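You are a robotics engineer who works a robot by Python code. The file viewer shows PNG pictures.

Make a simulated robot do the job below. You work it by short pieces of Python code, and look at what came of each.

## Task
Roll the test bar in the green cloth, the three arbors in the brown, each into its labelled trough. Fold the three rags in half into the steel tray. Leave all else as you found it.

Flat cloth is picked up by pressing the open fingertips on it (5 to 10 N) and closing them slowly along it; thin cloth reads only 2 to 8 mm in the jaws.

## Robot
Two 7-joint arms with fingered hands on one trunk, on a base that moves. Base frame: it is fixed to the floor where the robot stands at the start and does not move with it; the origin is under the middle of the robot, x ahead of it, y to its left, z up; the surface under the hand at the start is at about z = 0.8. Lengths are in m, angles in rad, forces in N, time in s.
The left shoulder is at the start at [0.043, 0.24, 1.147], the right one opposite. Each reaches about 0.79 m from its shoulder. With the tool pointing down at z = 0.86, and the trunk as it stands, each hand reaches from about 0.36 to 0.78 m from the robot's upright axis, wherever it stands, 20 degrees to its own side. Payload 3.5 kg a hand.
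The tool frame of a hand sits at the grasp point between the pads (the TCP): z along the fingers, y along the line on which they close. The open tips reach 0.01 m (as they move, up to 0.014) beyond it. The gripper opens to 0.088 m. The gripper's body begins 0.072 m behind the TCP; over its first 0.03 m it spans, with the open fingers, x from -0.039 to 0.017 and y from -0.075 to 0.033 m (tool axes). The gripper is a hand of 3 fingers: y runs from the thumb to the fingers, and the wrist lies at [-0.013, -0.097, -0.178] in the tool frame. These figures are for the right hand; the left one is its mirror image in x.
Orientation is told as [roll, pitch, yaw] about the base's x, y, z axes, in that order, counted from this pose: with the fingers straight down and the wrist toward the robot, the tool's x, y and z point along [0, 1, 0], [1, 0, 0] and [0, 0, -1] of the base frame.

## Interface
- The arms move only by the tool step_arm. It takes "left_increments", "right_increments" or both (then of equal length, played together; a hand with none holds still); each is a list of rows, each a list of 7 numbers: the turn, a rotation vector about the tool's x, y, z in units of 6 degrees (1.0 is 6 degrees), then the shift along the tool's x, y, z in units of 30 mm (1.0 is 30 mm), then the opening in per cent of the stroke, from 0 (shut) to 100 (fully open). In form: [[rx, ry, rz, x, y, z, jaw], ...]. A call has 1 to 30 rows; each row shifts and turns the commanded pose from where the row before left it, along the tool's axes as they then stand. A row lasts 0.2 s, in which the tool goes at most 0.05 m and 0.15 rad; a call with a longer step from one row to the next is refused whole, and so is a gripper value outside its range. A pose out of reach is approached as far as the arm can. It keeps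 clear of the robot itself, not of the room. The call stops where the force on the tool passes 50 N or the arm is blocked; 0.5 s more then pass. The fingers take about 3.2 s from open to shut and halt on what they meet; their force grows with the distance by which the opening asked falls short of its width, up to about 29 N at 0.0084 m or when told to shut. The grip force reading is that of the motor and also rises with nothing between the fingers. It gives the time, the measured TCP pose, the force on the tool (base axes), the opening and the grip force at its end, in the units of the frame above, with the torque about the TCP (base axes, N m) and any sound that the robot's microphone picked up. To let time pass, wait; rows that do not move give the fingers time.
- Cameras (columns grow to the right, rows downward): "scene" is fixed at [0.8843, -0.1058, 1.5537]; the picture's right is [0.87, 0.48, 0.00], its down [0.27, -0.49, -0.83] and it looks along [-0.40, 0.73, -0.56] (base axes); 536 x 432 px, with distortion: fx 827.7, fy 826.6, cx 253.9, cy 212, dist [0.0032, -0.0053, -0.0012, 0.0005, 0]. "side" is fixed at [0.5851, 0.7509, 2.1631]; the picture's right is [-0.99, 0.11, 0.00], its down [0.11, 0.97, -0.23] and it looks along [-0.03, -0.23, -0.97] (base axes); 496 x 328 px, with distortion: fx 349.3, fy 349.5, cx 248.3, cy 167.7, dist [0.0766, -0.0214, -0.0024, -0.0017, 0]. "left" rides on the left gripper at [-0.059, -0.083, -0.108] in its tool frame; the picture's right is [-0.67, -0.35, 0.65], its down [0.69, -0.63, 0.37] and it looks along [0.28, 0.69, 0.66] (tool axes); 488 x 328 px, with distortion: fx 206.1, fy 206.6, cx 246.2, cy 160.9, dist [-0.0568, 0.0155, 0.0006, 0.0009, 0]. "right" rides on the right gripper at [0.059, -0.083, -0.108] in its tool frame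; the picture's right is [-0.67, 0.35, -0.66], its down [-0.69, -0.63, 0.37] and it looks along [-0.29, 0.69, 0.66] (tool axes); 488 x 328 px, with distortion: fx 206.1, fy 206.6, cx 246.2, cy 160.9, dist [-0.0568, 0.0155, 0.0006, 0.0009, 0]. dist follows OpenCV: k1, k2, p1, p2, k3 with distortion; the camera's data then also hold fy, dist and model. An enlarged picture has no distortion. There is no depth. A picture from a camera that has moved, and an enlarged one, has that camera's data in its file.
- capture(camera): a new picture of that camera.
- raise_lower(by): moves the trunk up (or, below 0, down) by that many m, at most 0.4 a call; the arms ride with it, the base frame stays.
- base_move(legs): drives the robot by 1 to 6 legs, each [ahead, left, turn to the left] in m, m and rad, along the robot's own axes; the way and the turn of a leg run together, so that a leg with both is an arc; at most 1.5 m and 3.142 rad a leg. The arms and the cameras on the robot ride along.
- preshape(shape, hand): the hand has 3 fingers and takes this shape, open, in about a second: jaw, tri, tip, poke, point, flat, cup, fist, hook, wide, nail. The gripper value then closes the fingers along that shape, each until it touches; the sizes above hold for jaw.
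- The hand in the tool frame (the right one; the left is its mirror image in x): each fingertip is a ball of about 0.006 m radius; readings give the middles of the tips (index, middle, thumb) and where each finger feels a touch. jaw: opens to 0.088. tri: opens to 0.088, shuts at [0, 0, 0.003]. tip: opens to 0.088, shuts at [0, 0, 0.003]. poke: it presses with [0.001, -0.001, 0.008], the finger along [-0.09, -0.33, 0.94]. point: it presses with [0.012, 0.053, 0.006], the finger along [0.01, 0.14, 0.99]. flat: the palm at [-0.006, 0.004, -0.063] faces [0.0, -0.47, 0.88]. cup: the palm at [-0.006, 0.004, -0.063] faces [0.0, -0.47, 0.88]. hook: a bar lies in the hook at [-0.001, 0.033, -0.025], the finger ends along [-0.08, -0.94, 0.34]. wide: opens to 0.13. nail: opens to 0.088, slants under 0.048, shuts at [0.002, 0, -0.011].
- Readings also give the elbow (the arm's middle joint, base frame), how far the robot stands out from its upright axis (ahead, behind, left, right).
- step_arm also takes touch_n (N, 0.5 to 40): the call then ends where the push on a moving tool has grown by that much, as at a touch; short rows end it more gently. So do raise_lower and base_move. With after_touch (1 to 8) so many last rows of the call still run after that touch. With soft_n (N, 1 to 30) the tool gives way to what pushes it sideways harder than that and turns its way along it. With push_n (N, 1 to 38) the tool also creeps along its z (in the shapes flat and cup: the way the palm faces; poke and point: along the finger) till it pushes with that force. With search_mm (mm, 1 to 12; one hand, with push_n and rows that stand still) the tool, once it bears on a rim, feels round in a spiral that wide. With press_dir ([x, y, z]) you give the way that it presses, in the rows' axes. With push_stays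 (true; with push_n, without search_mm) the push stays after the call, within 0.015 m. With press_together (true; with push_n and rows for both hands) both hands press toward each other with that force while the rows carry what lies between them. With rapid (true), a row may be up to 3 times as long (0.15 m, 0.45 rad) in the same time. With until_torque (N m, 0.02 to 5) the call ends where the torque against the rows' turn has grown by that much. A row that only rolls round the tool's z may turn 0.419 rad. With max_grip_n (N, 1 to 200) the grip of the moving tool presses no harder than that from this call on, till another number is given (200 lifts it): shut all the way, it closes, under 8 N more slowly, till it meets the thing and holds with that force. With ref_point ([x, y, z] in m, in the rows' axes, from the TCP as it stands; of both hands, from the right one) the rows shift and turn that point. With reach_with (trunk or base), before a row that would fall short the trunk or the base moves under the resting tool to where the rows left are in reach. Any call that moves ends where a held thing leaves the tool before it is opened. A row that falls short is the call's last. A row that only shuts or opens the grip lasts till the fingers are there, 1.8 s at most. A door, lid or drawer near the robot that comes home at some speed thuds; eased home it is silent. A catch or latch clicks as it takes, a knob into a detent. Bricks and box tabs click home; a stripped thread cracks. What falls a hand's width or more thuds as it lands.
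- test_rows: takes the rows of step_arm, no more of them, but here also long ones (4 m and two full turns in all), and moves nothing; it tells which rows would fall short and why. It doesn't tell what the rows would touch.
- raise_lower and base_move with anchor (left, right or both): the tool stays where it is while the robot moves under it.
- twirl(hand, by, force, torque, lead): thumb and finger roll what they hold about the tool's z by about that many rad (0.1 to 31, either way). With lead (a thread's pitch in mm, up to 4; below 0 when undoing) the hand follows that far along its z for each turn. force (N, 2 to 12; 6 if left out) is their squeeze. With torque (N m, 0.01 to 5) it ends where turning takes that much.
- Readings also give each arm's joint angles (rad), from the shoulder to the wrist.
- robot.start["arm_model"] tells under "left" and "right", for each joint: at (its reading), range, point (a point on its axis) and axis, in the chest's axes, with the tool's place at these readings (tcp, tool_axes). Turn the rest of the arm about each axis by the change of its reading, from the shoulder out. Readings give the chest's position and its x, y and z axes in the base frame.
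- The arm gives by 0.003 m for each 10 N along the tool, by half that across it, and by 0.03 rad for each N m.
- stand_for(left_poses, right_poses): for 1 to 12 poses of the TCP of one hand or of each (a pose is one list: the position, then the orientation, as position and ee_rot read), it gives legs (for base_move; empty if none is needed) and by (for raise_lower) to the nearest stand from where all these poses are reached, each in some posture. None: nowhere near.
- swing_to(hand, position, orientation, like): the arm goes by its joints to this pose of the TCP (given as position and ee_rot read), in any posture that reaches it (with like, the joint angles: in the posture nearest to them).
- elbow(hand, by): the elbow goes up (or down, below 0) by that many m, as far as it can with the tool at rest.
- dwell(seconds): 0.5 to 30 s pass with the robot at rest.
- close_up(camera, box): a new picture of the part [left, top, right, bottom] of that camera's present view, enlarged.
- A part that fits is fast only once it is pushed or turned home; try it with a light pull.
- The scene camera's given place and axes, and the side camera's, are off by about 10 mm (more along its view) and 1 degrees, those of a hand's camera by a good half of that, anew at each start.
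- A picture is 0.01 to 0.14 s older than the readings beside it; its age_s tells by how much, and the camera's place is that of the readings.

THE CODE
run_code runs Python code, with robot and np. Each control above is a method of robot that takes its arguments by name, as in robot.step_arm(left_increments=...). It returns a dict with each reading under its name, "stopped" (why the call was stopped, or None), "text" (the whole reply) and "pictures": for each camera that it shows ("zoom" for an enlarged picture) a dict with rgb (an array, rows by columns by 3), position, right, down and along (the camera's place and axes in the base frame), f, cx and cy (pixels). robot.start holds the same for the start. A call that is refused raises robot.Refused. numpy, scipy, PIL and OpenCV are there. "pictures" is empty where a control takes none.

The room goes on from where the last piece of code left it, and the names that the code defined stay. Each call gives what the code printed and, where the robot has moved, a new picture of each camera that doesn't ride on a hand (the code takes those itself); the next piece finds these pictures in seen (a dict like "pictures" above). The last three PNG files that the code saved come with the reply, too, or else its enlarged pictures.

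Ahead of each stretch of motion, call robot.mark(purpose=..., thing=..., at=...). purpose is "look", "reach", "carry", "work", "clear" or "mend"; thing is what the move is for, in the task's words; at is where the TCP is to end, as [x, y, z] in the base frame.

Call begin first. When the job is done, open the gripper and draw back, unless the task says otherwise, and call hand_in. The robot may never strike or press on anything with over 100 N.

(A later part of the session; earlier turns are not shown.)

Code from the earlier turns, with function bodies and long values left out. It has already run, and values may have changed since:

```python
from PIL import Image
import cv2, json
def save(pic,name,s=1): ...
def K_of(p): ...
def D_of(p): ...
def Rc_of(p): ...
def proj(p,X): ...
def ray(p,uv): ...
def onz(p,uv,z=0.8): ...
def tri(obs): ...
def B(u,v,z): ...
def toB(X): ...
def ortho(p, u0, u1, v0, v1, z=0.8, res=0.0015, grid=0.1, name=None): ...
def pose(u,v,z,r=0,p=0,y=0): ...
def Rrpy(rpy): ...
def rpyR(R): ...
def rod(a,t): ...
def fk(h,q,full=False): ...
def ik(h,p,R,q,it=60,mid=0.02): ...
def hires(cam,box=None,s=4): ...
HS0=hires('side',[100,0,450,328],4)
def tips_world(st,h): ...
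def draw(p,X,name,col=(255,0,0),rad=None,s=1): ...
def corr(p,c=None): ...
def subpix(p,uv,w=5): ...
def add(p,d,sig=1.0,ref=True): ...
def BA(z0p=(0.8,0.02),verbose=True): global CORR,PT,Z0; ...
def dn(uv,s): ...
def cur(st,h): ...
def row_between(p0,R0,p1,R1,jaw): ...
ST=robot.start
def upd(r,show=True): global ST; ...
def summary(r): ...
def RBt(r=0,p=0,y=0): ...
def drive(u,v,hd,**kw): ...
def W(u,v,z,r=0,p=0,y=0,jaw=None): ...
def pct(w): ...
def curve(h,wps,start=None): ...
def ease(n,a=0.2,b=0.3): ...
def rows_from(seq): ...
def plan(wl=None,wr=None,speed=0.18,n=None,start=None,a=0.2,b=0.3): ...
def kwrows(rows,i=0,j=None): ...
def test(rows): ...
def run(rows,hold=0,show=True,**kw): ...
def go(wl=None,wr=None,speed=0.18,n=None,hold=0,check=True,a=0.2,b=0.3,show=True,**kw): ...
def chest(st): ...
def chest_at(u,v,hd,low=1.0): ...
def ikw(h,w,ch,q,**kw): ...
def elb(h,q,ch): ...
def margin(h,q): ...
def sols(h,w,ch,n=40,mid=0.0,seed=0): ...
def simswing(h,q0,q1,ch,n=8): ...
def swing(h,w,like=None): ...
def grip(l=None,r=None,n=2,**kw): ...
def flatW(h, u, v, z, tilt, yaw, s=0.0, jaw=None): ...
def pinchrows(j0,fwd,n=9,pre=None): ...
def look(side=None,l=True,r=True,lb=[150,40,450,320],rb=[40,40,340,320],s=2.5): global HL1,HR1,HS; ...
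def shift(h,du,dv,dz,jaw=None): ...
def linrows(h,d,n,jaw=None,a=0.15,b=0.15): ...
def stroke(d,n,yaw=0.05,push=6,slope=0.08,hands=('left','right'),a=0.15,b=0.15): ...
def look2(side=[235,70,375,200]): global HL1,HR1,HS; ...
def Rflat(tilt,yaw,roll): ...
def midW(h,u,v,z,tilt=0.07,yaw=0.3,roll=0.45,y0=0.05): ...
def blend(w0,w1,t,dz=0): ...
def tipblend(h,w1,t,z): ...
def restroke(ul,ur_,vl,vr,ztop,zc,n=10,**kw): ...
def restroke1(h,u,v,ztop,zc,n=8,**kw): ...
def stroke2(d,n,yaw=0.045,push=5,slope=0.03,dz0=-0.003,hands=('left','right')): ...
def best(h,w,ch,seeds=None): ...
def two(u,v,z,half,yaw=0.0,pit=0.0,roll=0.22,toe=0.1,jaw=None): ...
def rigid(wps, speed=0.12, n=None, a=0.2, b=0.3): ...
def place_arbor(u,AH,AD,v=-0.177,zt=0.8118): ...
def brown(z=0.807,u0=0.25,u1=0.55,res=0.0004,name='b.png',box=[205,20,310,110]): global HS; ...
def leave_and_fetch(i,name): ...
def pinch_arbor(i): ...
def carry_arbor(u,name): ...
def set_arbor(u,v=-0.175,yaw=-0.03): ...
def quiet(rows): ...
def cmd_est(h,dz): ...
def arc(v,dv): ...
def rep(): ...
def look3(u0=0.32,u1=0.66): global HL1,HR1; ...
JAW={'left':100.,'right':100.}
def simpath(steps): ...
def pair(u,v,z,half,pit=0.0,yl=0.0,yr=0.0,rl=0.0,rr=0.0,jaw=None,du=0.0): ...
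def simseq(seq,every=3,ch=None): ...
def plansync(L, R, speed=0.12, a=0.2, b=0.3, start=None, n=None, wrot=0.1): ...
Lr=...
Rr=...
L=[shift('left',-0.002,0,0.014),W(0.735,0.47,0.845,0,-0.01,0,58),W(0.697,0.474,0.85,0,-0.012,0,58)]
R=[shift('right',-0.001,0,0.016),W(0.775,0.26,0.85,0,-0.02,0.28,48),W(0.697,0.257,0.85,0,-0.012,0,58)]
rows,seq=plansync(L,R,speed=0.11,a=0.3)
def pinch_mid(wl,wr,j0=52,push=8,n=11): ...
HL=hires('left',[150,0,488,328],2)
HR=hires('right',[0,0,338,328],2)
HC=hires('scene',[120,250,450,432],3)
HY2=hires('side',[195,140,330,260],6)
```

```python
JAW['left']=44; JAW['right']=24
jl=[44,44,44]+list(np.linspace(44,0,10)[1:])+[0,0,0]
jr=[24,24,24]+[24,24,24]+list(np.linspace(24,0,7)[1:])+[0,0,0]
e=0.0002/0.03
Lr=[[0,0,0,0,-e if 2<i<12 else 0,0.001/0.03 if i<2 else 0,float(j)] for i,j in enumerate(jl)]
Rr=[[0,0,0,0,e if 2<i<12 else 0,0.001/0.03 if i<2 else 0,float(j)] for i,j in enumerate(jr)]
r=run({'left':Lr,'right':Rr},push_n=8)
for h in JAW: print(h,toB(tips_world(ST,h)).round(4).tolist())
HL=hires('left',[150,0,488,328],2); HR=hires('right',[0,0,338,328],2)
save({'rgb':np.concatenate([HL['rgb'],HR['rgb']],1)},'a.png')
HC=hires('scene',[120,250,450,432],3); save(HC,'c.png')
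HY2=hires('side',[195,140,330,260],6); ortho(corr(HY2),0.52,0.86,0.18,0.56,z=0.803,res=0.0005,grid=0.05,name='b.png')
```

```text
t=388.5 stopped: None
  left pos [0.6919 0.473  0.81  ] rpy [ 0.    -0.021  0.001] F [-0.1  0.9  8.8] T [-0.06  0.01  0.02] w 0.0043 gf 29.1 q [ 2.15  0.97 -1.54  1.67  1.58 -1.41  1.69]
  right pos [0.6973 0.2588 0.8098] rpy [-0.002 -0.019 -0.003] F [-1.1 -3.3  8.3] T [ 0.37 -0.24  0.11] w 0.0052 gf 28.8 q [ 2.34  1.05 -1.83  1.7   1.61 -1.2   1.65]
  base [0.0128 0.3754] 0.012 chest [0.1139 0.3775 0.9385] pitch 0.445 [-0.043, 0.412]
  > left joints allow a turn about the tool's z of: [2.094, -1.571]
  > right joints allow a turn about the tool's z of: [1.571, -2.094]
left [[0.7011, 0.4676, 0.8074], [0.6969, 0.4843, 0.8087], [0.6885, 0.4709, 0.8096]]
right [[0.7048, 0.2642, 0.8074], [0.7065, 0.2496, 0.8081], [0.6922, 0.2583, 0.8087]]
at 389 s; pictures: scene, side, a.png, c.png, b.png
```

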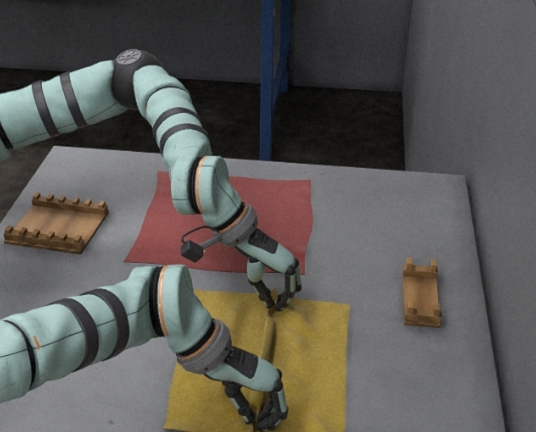

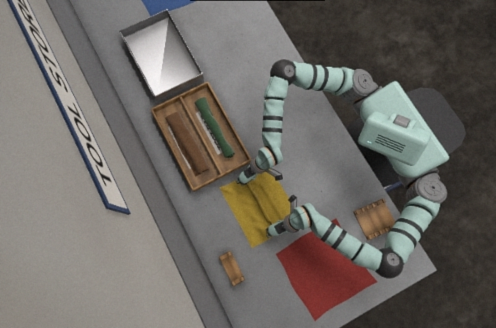

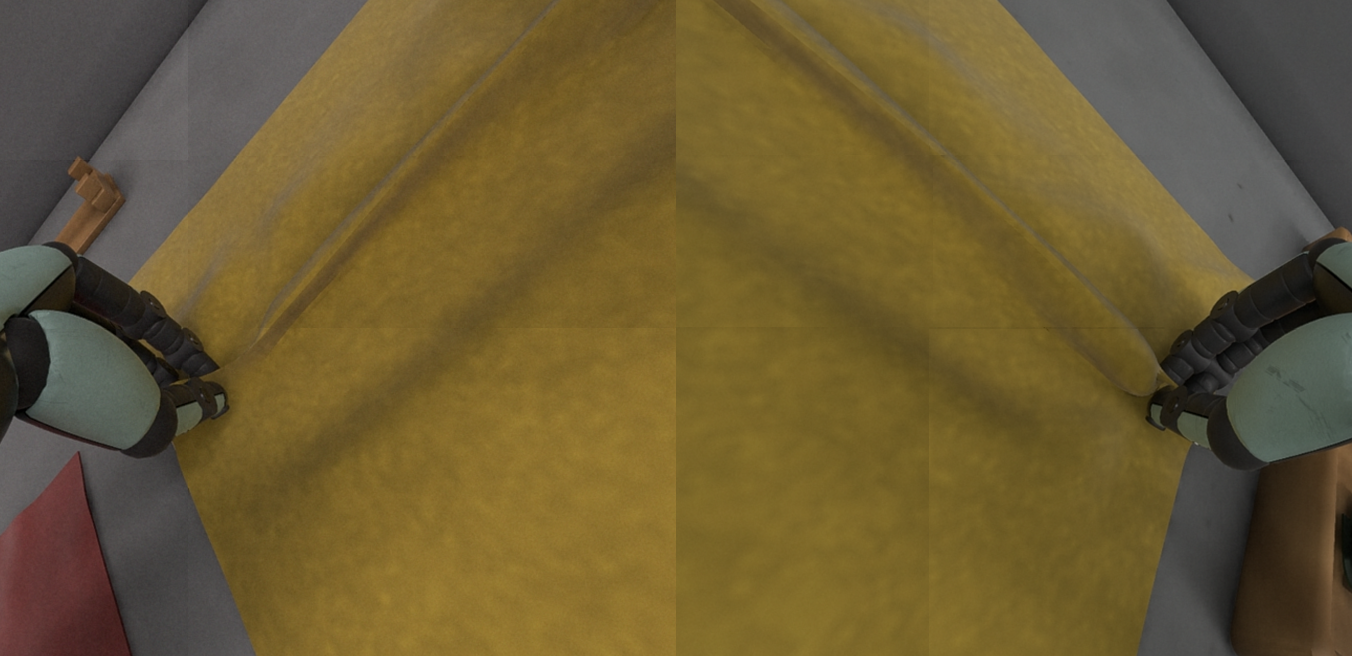

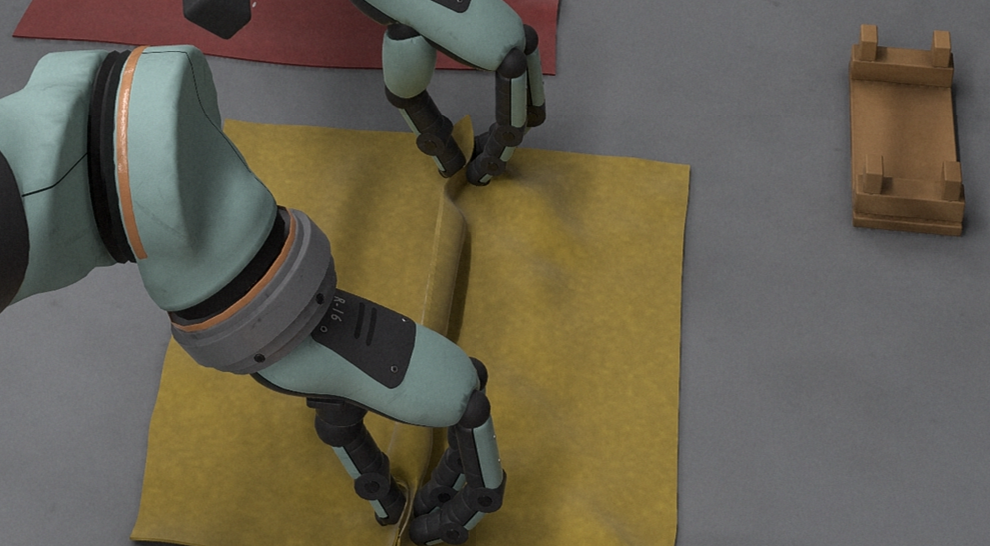

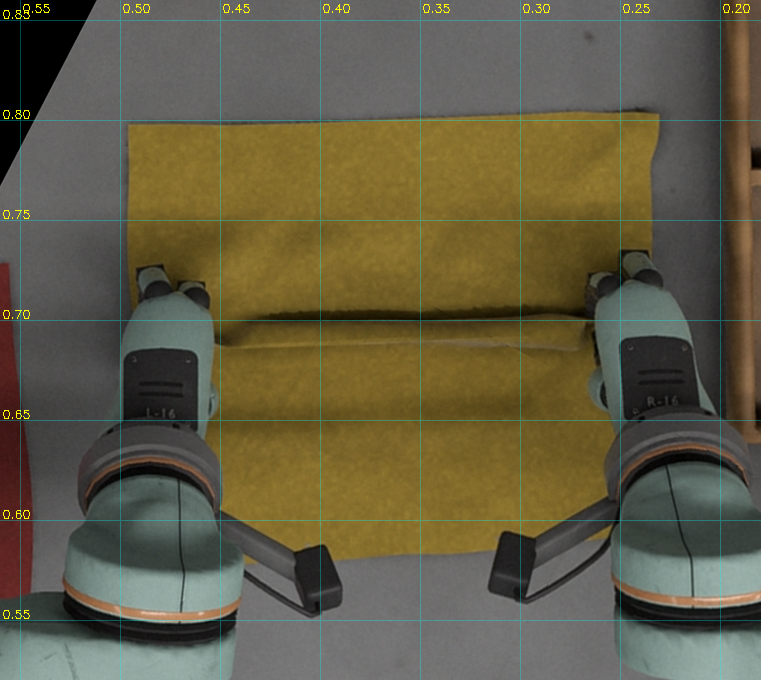

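```python
robot.mark(purpose='work',thing='yellow rag',at=B(0.72,0.485,1.0).tolist())
L=[W(0.692,0.473,0.86,0,-0.03,0,0),W(0.70,0.478,0.93,0,-0.12,0,0),W(0.725,0.487,1.0,0,-0.25,0.0,0)]
R=[W(0.697,0.259,0.86,0,-0.03,0,0),W(0.704,0.263,0.93,0,-0.12,0,0),W(0.728,0.271,1.0,0,-0.25,0.0,0)]
rows,seq=plansync(L,R,speed=0.12,a=0.35,start={h:cmd_est(h,-0.003) for h in JAW})
if test(rows):
    r=run(rows,hold=2)
    HL=hires('left',None,1.5); HR=hires('right',None,1.5)
    save({'rgb':np.concatenate([HL['rgb'],HR['rgb']],1)},'a.png')
    HC=hires('scene',[150,100,450,432],2.5); save(HC,'c.png')
```

```text
12 rows: ['every row is in reach']
t=391.7 stopped: None
  left pos [0.7265 0.487  0.9982] rpy [ 0.002 -0.248 -0.003] F [-0.9  0.5 -1.5] T [-0.11 -0.25  0.02] w 0.0034 gf 29.6 q [ 2.4   1.   -1.42  1.48  1.7  -1.53  1.5 ]
  right pos [0.7297 0.2708 0.9975] rpy [-0.002 -0.246  0.001] F [-0.2 -2.7 -0.6] T [ 0.29 -0.06  0.01] w 0.004 gf 28.5 q [ 2.59  1.04 -1.72  1.5   1.76 -1.35  1.49]
  base [0.0128 0.3754] 0.012 chest [0.117  0.3776 0.9377] pitch 0.449 [-0.043, 0.412]
  > left joints allow a turn about the tool's z of: [1.745, -1.571]
  > right joints allow a turn about the tool's z of: [1.571, -1.745]
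at 393 s; pictures: scene, side, a.png, c.png
```

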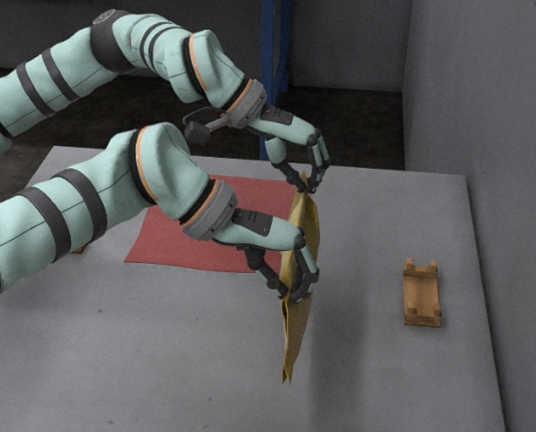

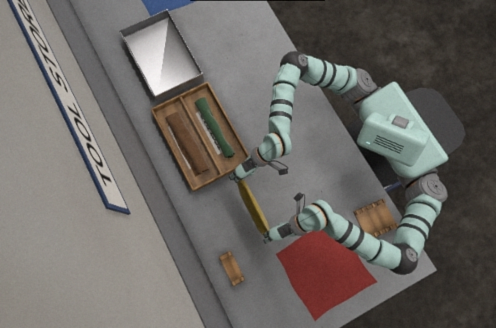

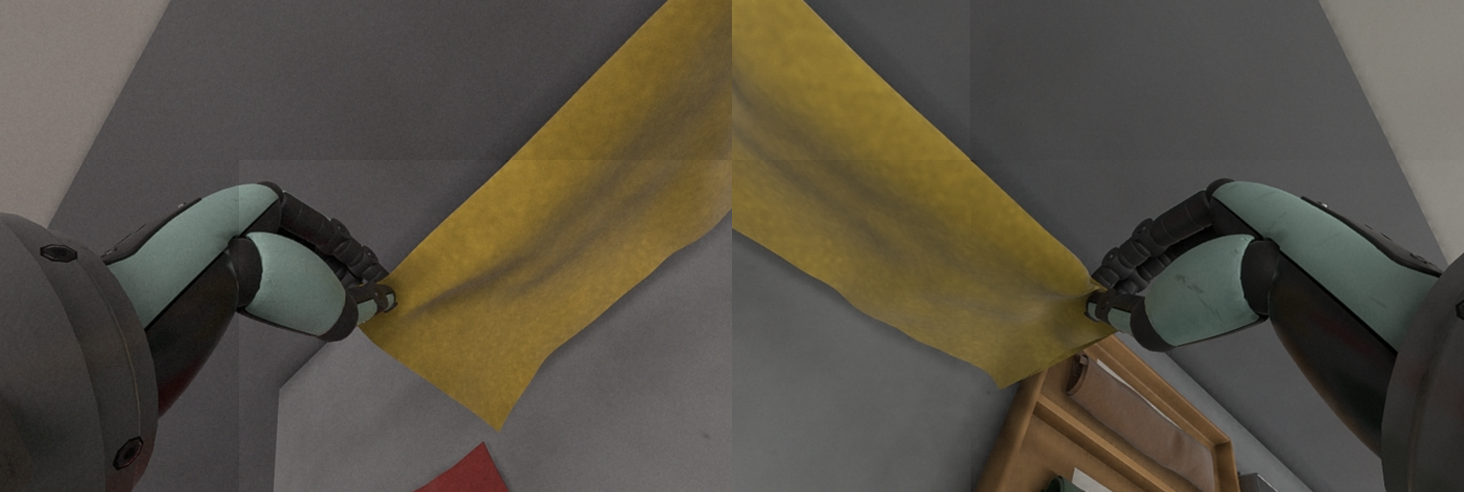

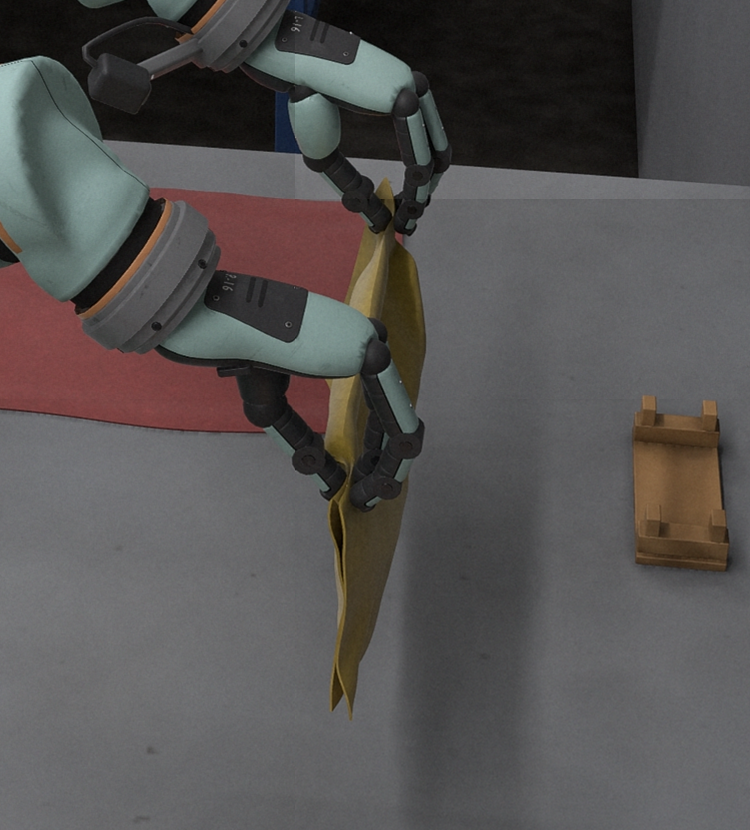

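```python
robot.mark(purpose='carry',thing='yellow rag',at=B(0.725,-0.271,0.815).tolist())
r=upd(robot.base_move(legs=[[0.0,-0.758,0.0]]))
HL=hires('left',None,1.5); HR=hires('right',None,1.5)
save({'rgb':np.concatenate([HL['rgb'],HR['rgb']],1)},'a.png')
HS=hires('side',[110,0,250,110],6); save(HS,'c.png',1.3)
P=corr(HS0); a=ortho(P,0.6,0.92,-0.6,-0.16,z=0.85,res=0.0005,grid=0.05,name='b.png')
```

```text
t=397.4 stopped: None
  left pos [ 0.7366 -0.2802  0.9977] rpy [-0.    -0.246 -0.008] F [ 0.7 -0.3 -2.4] T [ 0.11 -0.08 -0.01] w 0.0034 gf 28.8 q [ 2.4   1.   -1.42  1.48  1.7  -1.53  1.5 ]
  right pos [ 0.7386 -0.4964  0.9973] rpy [-0.003 -0.246 -0.004] F [-2.5 -2.3 -1.3] T [ 0.37 -0.49  0.06] w 0.004 gf 29.0 q [ 2.59  1.04 -1.72  1.5   1.76 -1.35  1.49]
  base [ 0.0206 -0.387 ] 0.011 chest [ 0.1265 -0.3861  0.9377] pitch 0.449 [-0.043, 0.412]
at 397 s; pictures: scene, side, a.png, c.png, b.png
```

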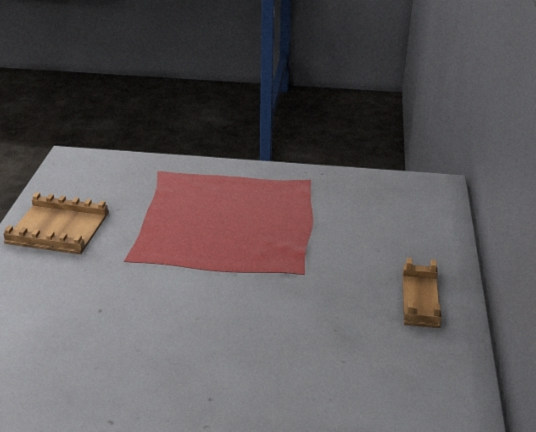

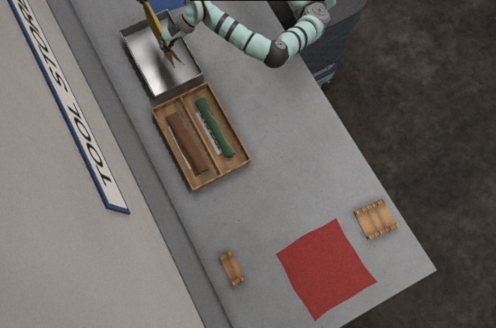

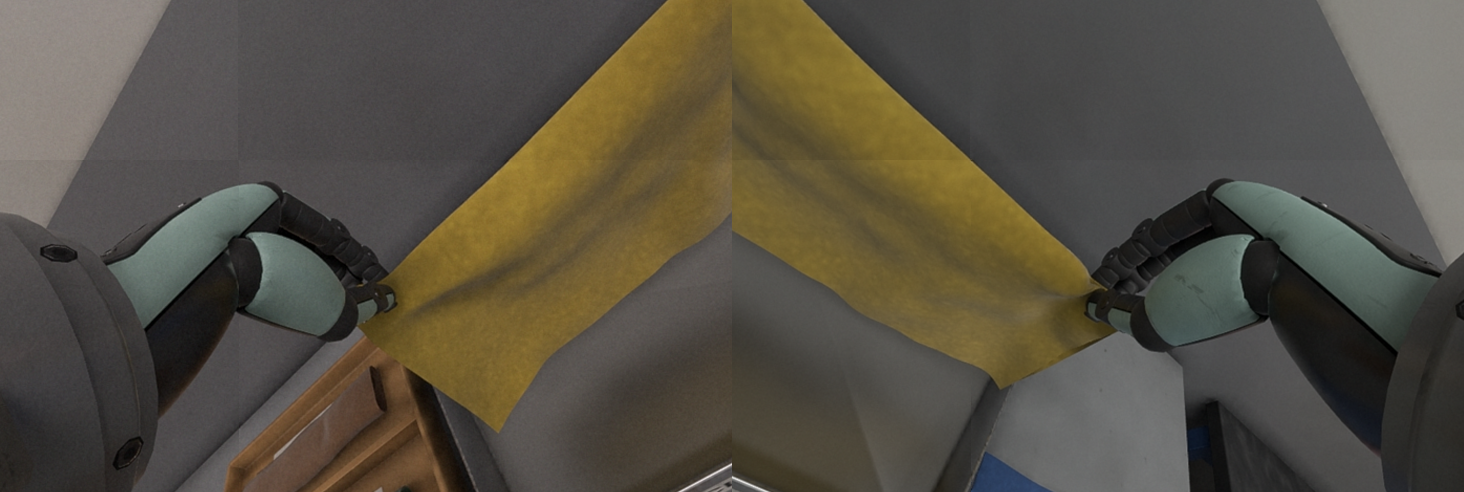

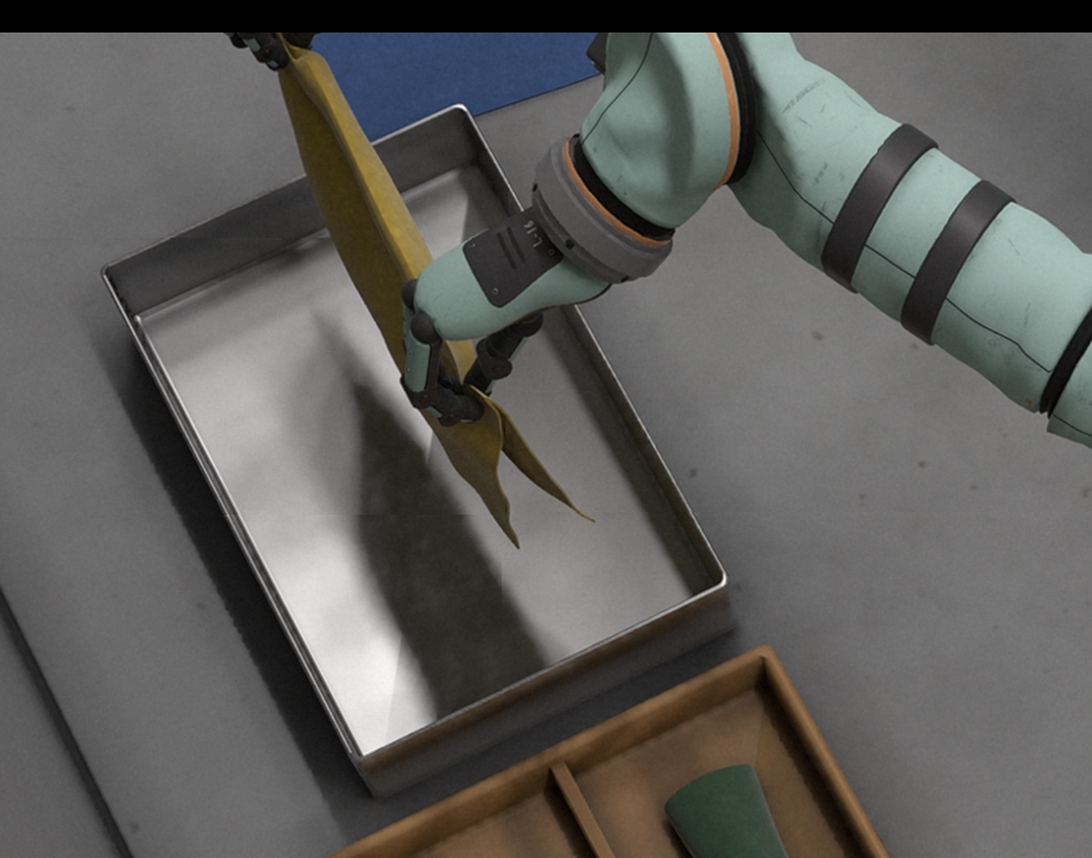

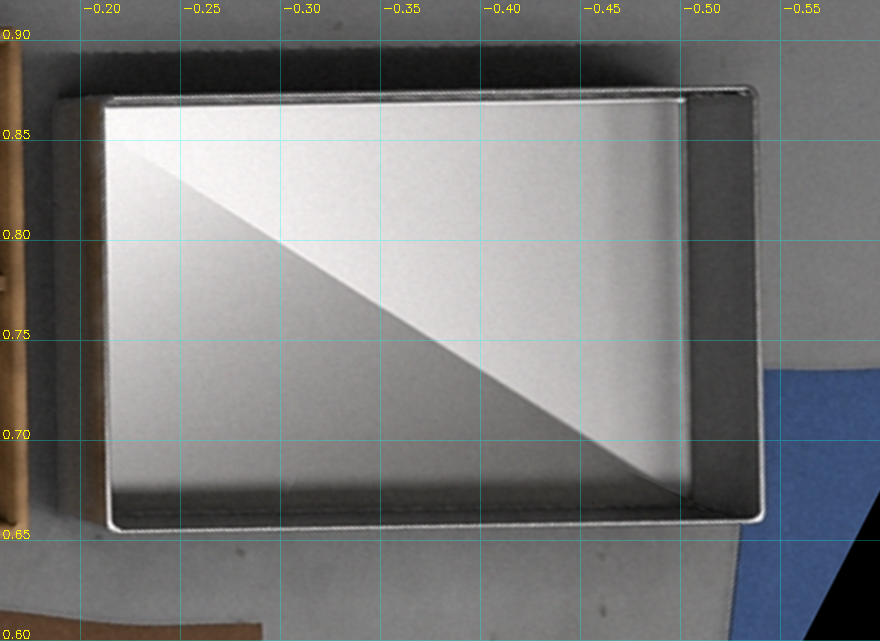

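```python
cS=corr(HS); cL=corr(HL); cR=corr(HR)
X,e=tri([(cS,(595/1.3,521/1.3)),(cL,(499,432))]); print('near-left',toB(X).round(3),e)
for z in (0.88,0.89): print('far-left',toB(onz(cS,[(519/1.3,548/1.3)],z)).round(3))
for z in (0.88,0.89): print('near-right',toB(onz(cR,[(1000-732,388)],z)).round(3))
for h in JAW: print(h,toB(tips_world(ST,h)).round(4).tolist())
```

```text
near-left [ 0.705 -0.259  0.882] [array([-0.3, -0. ]), array([0.1, 0.4])]
far-left [[ 0.746 -0.265  0.88 ]]
far-left [[ 0.747 -0.259  0.89 ]]
near-right [[ 0.74  -0.519  0.88 ]]
near-right [[ 0.735 -0.515  0.89 ]]
left [[0.7462, -0.2858, 0.9972], [0.7413, -0.2713, 0.9981], [0.7338, -0.2836, 0.9967]]
right [[0.7465, -0.4911, 0.9967], [0.7476, -0.5056, 0.9963], [0.7339, -0.4969, 0.9951]]
at 397 s; pictures: none, as the robot has not moved
```

```python
VT=-0.3755
def traypair(u,z,pit,half=0.108,v=None,jaw=0):
    return pair(u,VT if v is None else v,z,half,pit,0.012,0.012,jaw=jaw,du=-0.0016)
pts=[(0.712,0.96,-0.22),(0.706,0.935,-0.18),(0.728,0.914,-0.14),(0.765,0.884,-0.1),(0.80,0.848,-0.08),(0.821,0.824,-0.06),(0.824,0.818,-0.05)]
PP=[traypair(*p) for p in pts]
rows,seq=plansync([p[0] for p in PP],[p[1] for p in PP],speed=0.085)
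if test(rows):
    r=run(rows,hold=1)
    HL=hires('left',None,1.5); HR=hires('right',None,1.5)
    save({'rgb':np.concatenate([HL['rgb'],HR['rgb']],1)},'a.png')
    HS=hires('side',[110,0,250,110],6); save(HS,'c.png',1.3)
    for h in JAW: print(h,toB(tips_world(ST,h)).round(4).tolist())
```

```text
20 rows: ['every row is in reach']
t=402.0 stopped: None
  left pos [ 0.8239 -0.2677  0.8194] rpy [ 0.003 -0.051  0.008] F [-0.9 -0.7  1.4] T [-0.13 -0.24 -0.03] w 0.0031 gf 29.2 q [ 2.08  0.75 -1.42  1.01  1.6  -1.27  1.19]
  right pos [ 0.8261 -0.4835  0.8179] rpy [-0.    -0.054  0.011] F [-0.8  0.4  0.6] T [ 0.12 -0.03 -0.02] w 0.004 gf 28.9 q [ 2.21  0.73 -1.7   1.    1.74 -1.12  1.18]
  base [ 0.0206 -0.3869] 0.011 chest [ 0.127  -0.3868  0.9372] pitch 0.45 [-0.043, 0.412]
  > left joints allow a turn about the tool's z of: [0.873, -0.873]
  > right joints allow a turn about the tool's z of: [0.698, -0.873]
left [[0.8333, -0.2731, 0.8171], [0.8287, -0.258, 0.8171], [0.8209, -0.2711, 0.8189]]
right [[0.8337, -0.478, 0.8158], [0.835, -0.4925, 0.8152], [0.8211, -0.4841, 0.8166]]
at 402 s; pictures: scene, side, a.png, c.png
```

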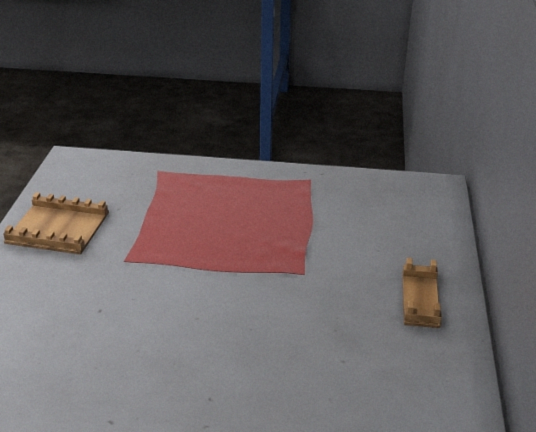

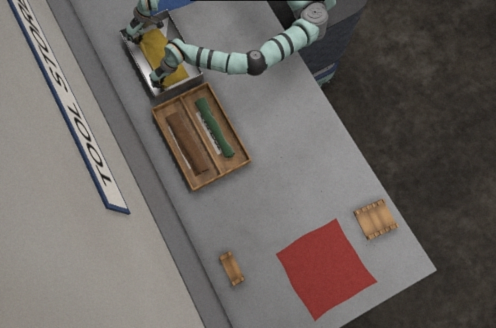

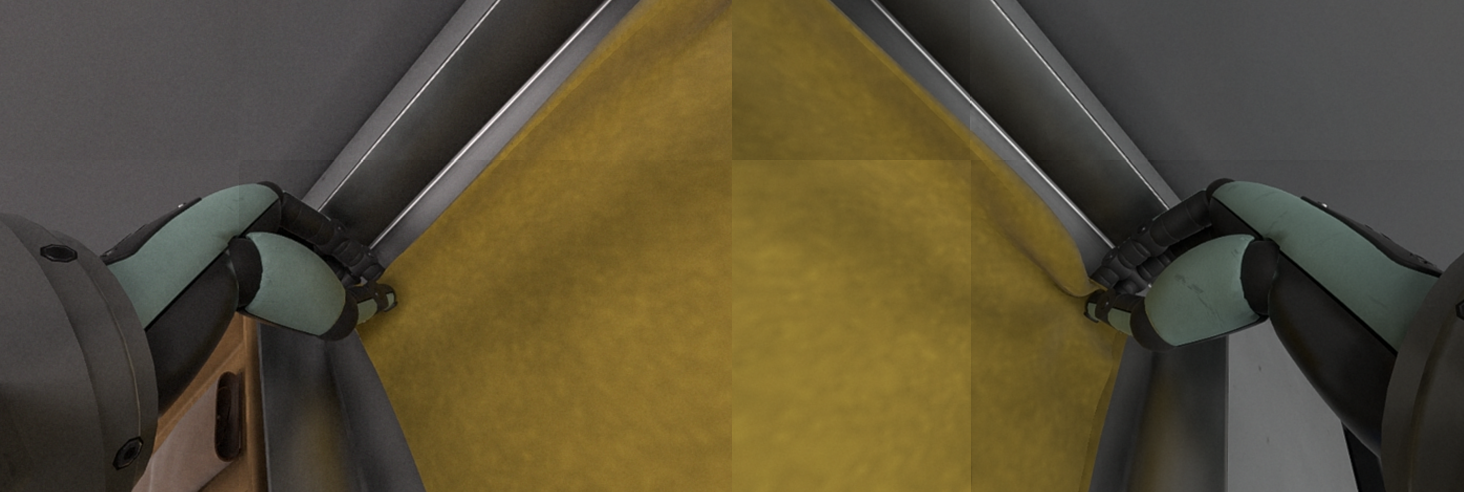

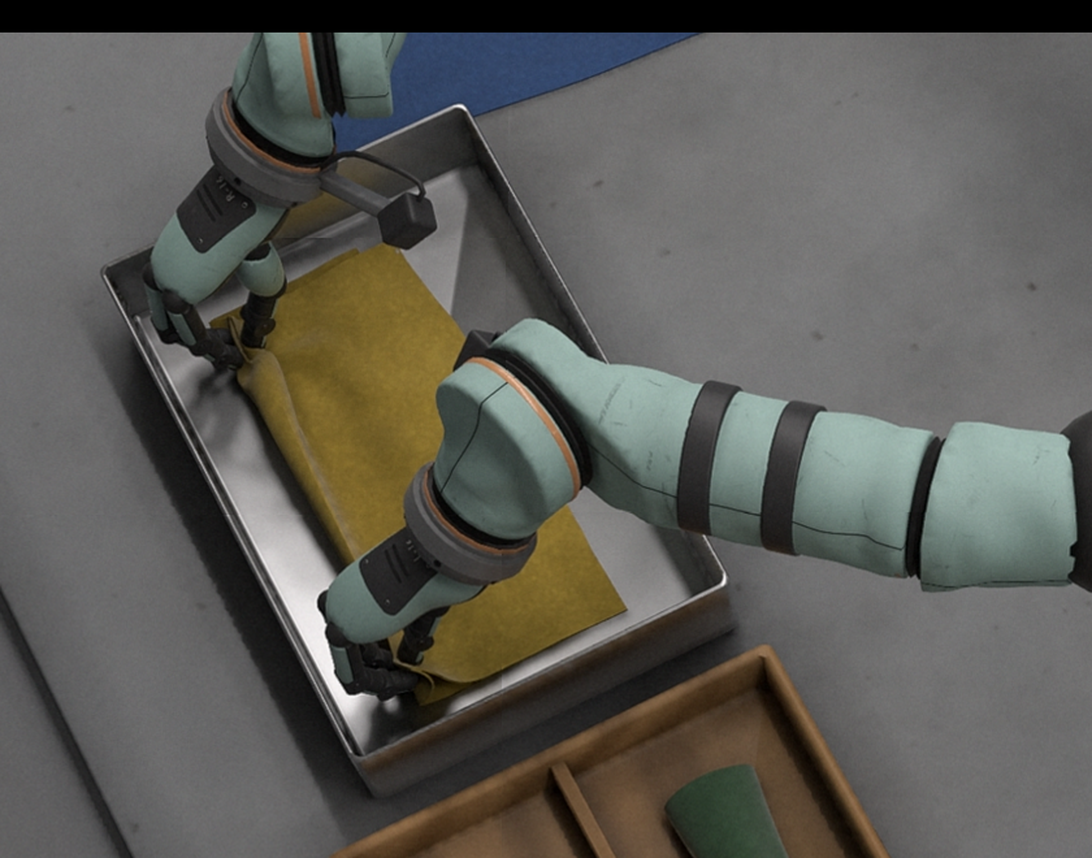

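```python
robot.mark(purpose='clear',thing='yellow rag',at=B(0.76,-0.268,0.93).tolist())
rows={}
for h in JAW:
    rr=linrows(h,(-0.003,0,0.003),4)
    for i,rw in enumerate(rr): rw[6]=[7,14,20,25][i]
    rows[h]=rr
r=run(rows,hold=1,show=False)
PP=[traypair(0.823,0.845,-0.06,jaw=25),traypair(0.815,0.88,-0.06,jaw=30),traypair(0.76,0.925,-0.03,jaw=52)]
rows,seq=plansync([p[0] for p in PP],[p[1] for p in PP],speed=0.11,a=0.4)
if test(rows):
    r=run(rows,hold=1)
    HL=hires('left',None,1.5); HR=hires('right',None,1.5)
    save({'rgb':np.concatenate([HL['rgb'],HR['rgb']],1)},'a.png')
    HS=hires('side',[110,0,250,110],6); save(HS,'c.png',1.3)
```

```text
8 rows: ['every row is in reach']
t=405.7 stopped: None
  left pos [ 0.7579 -0.2668  0.9247] rpy [-0.007 -0.028  0.018] F [ 0.2  0.2 -1.2] T [-0.03  0.04 -0.03] w 0.0443 gf 0.0 q [ 2.29  0.93 -1.44  1.29  1.83 -1.53  1.38]
  right pos [ 0.7616 -0.4844  0.9242] rpy [ 0.003 -0.026  0.01 ] F [ 0.9 -2.  -1.4] T [0.4  0.05 0.1 ] w 0.0434 gf 0.0 q [ 2.44  0.9  -1.69  1.26  1.93 -1.37  1.33]
  base [ 0.0206 -0.3869] 0.011 chest [ 0.1276 -0.3868  0.9365] pitch 0.452 [-0.043, 0.412]
  > left joints allow a turn about the tool's z of: [1.396, -1.222]
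  > right joints allow a turn about the tool's z of: [1.222, -1.396]
at 406 s; pictures: scene, side, a.png, c.png
```

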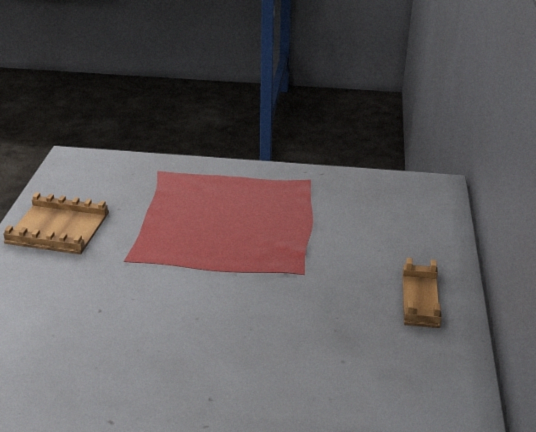

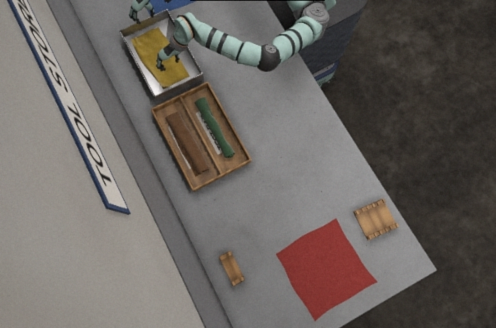

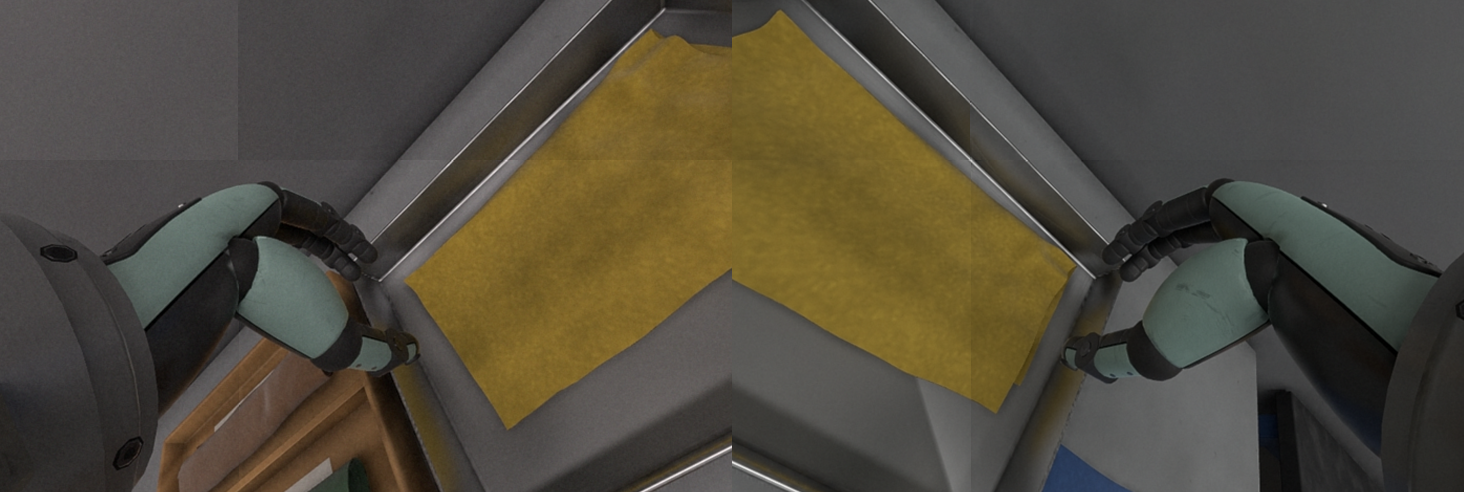

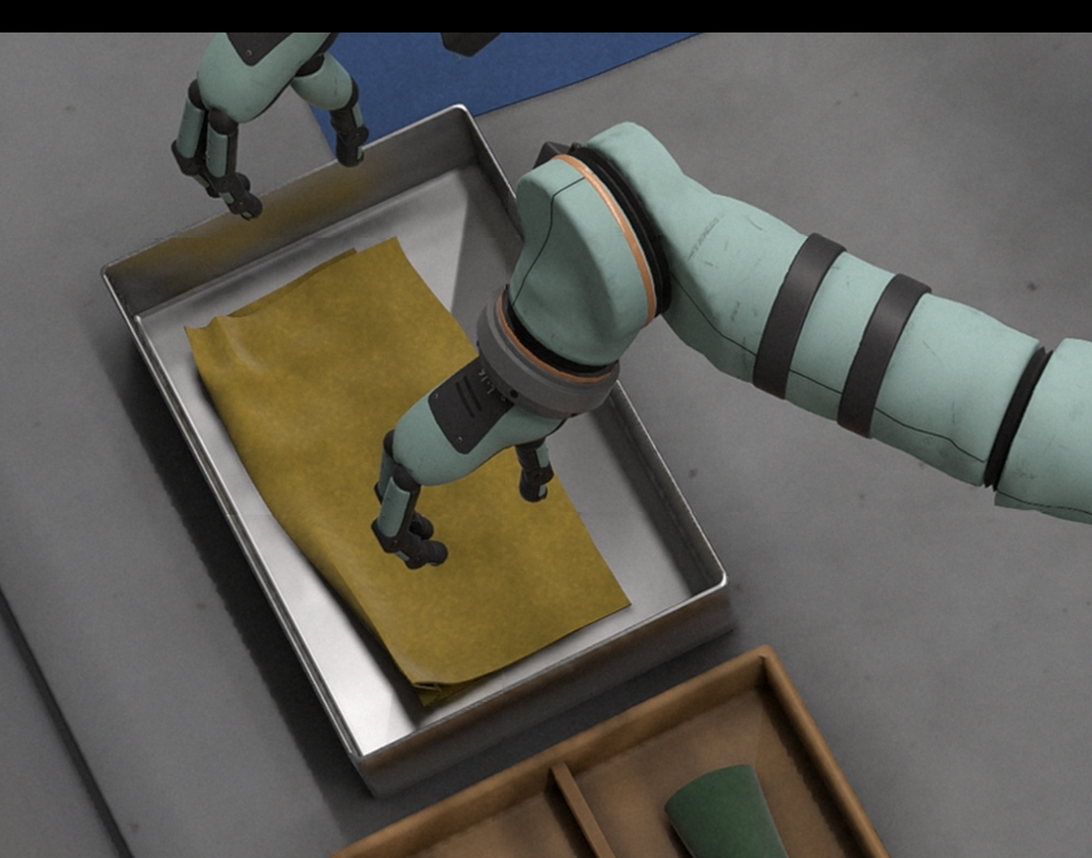

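```python
HL=hires('left',[240,0,488,300],3); HR=hires('right',[0,0,248,300],3)
ims=[ortho(corr(p),0.66,0.89,-0.55,-0.2,z=0.807,res=0.0005,grid=0.05) for p in (HL,HR,HS)]
Image.fromarray(np.concatenate([np.concatenate(ims[:2],1),np.concatenate([ims[2],ims[2]*0],1)],0)).save('b.png')
z=robot.close_up(camera='side',box=[150,65,200,98])['pictures']['zoom']; save(z,'c.png',2)
z=hires('right',[150,150,250,290],6); save(z,'a.png')
```

```text
at 406 s; pictures: b.png, c.png, a.png
```

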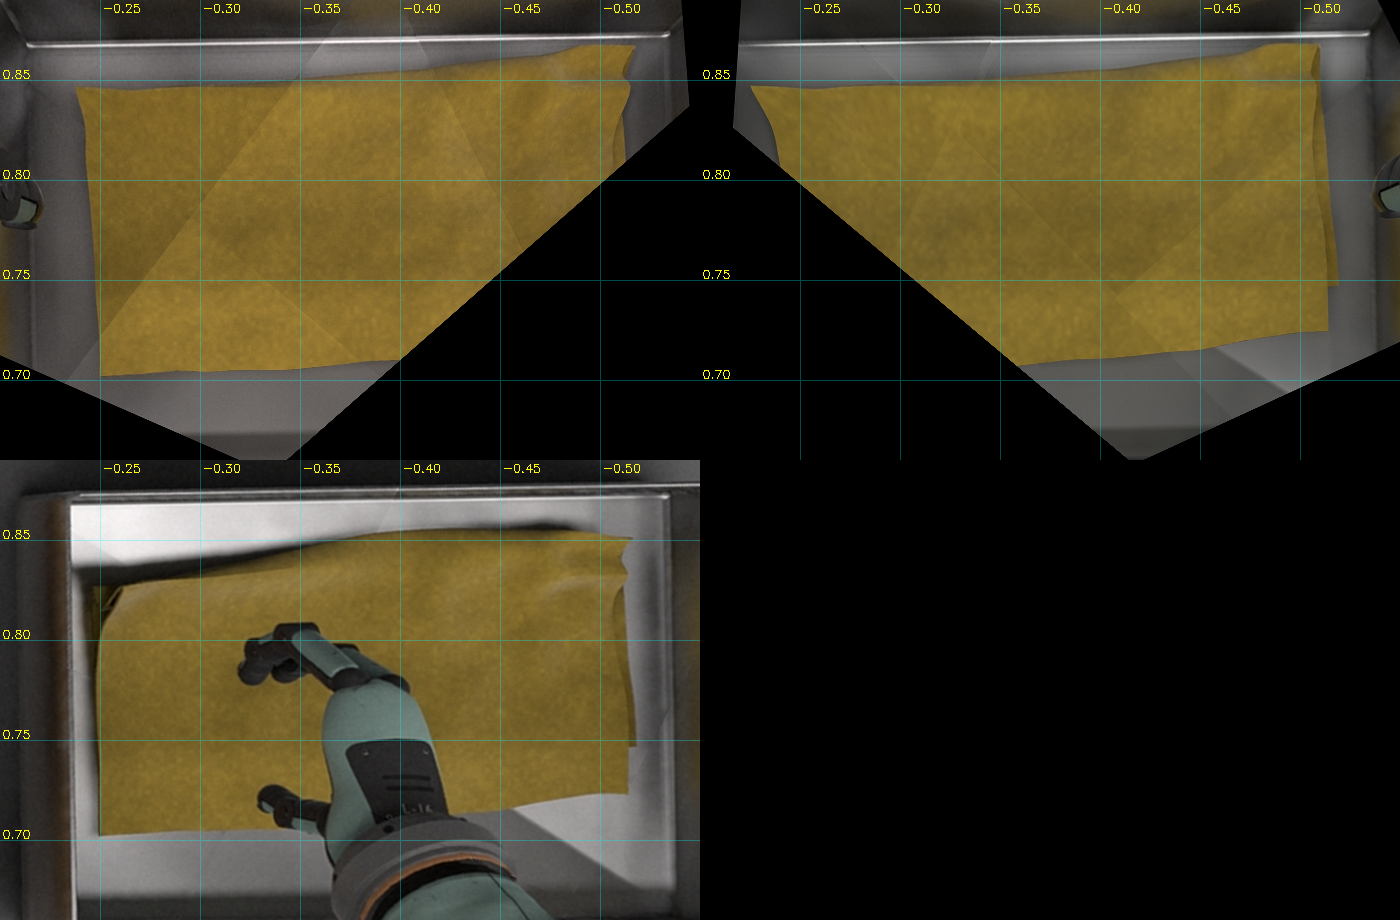

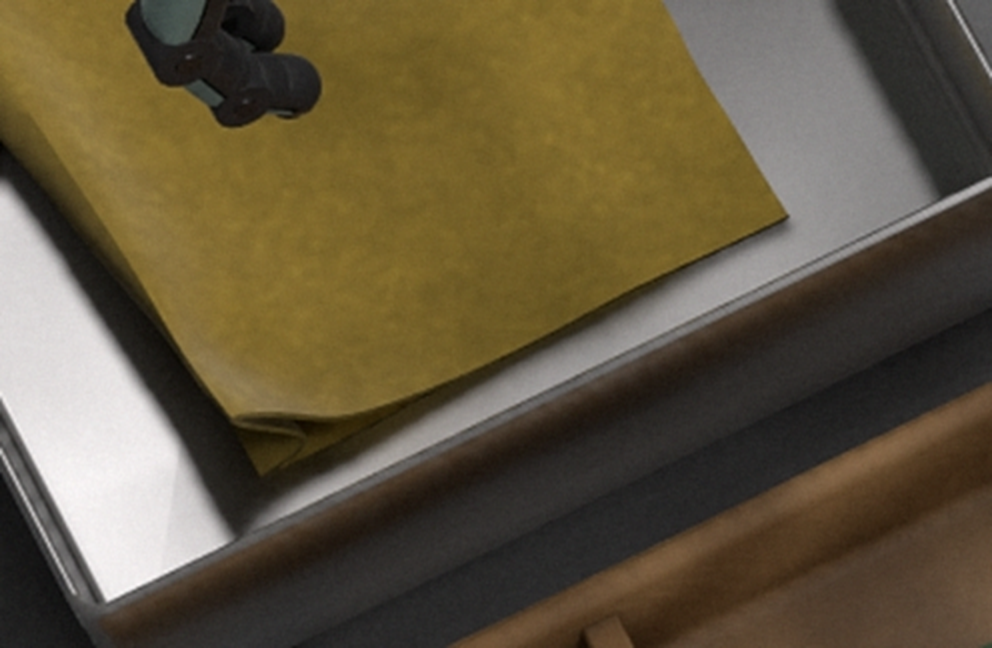

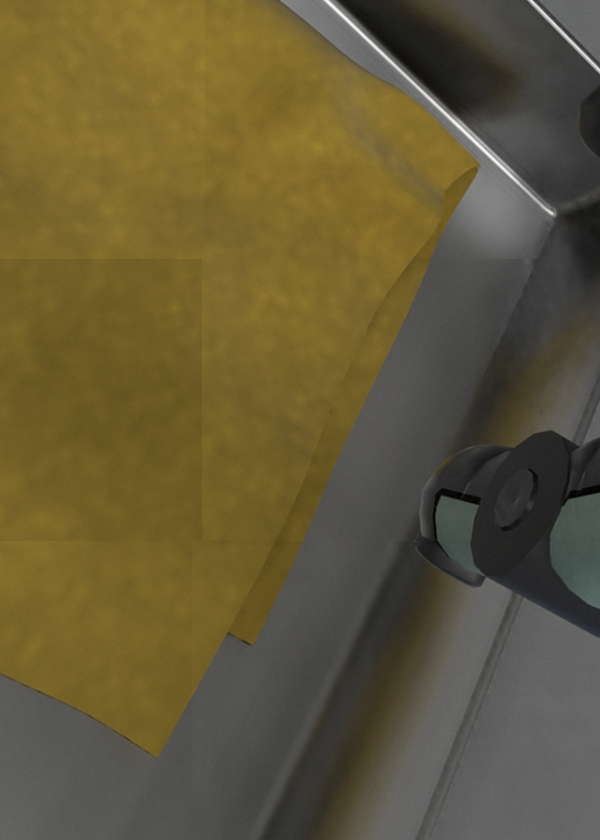

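```python
def avg(cam,box,s,n=3):
    ps=[hires(cam,box,s) for _ in range(n)]; p=dict(ps[0]); p['rgb']=np.mean([q['rgb'].astype(float) for q in ps],0).astype('uint8'); return p
outs=[]
for p in (HL,HR,HS):
    im=ortho(corr(p),0.68,0.87,-0.53,-0.23,z=0.807,res=0.0005,grid=0).astype(float)
    g=im[...,0]+im[...,1]; m=((im[...,0]-im[...,2])>35).astype(float)
    gs=cv2.GaussianBlur(g*m,(0,0),sigmaX=14,sigmaY=3)/(cv2.GaussianBlur(m,(0,0),sigmaX=14,sigmaY=3)+1e-6)
    lo,hi=np.percentile(gs[m>0],[3,99]); o=np.clip((gs-lo)/(hi-lo),0,1)*255*m
    o=np.ascontiguousarray(np.dstack([o]*3).astype('uint8'))
    for u in np.arange(0.70,0.87,0.02): r_=int((0.87-u)/0.0005); cv2.line(o,(0,r_),(30,r_),(0,255,255),1); cv2.putText(o,'%.2f'%u,(2,r_-2),0,0.4,(255,255,0),1)
    outs.append(o)
Image.fromarray(np.concatenate(outs,1)).save('b.png')
z=hires('side',[150,55,205,100],6); im=z['rgb'].astype(float); im=np.clip((im/255)**0.7*300,0,255); save({'rgb':im},'c.png',3.5)
```

```text
at 406 s; pictures: b.png, c.png
```

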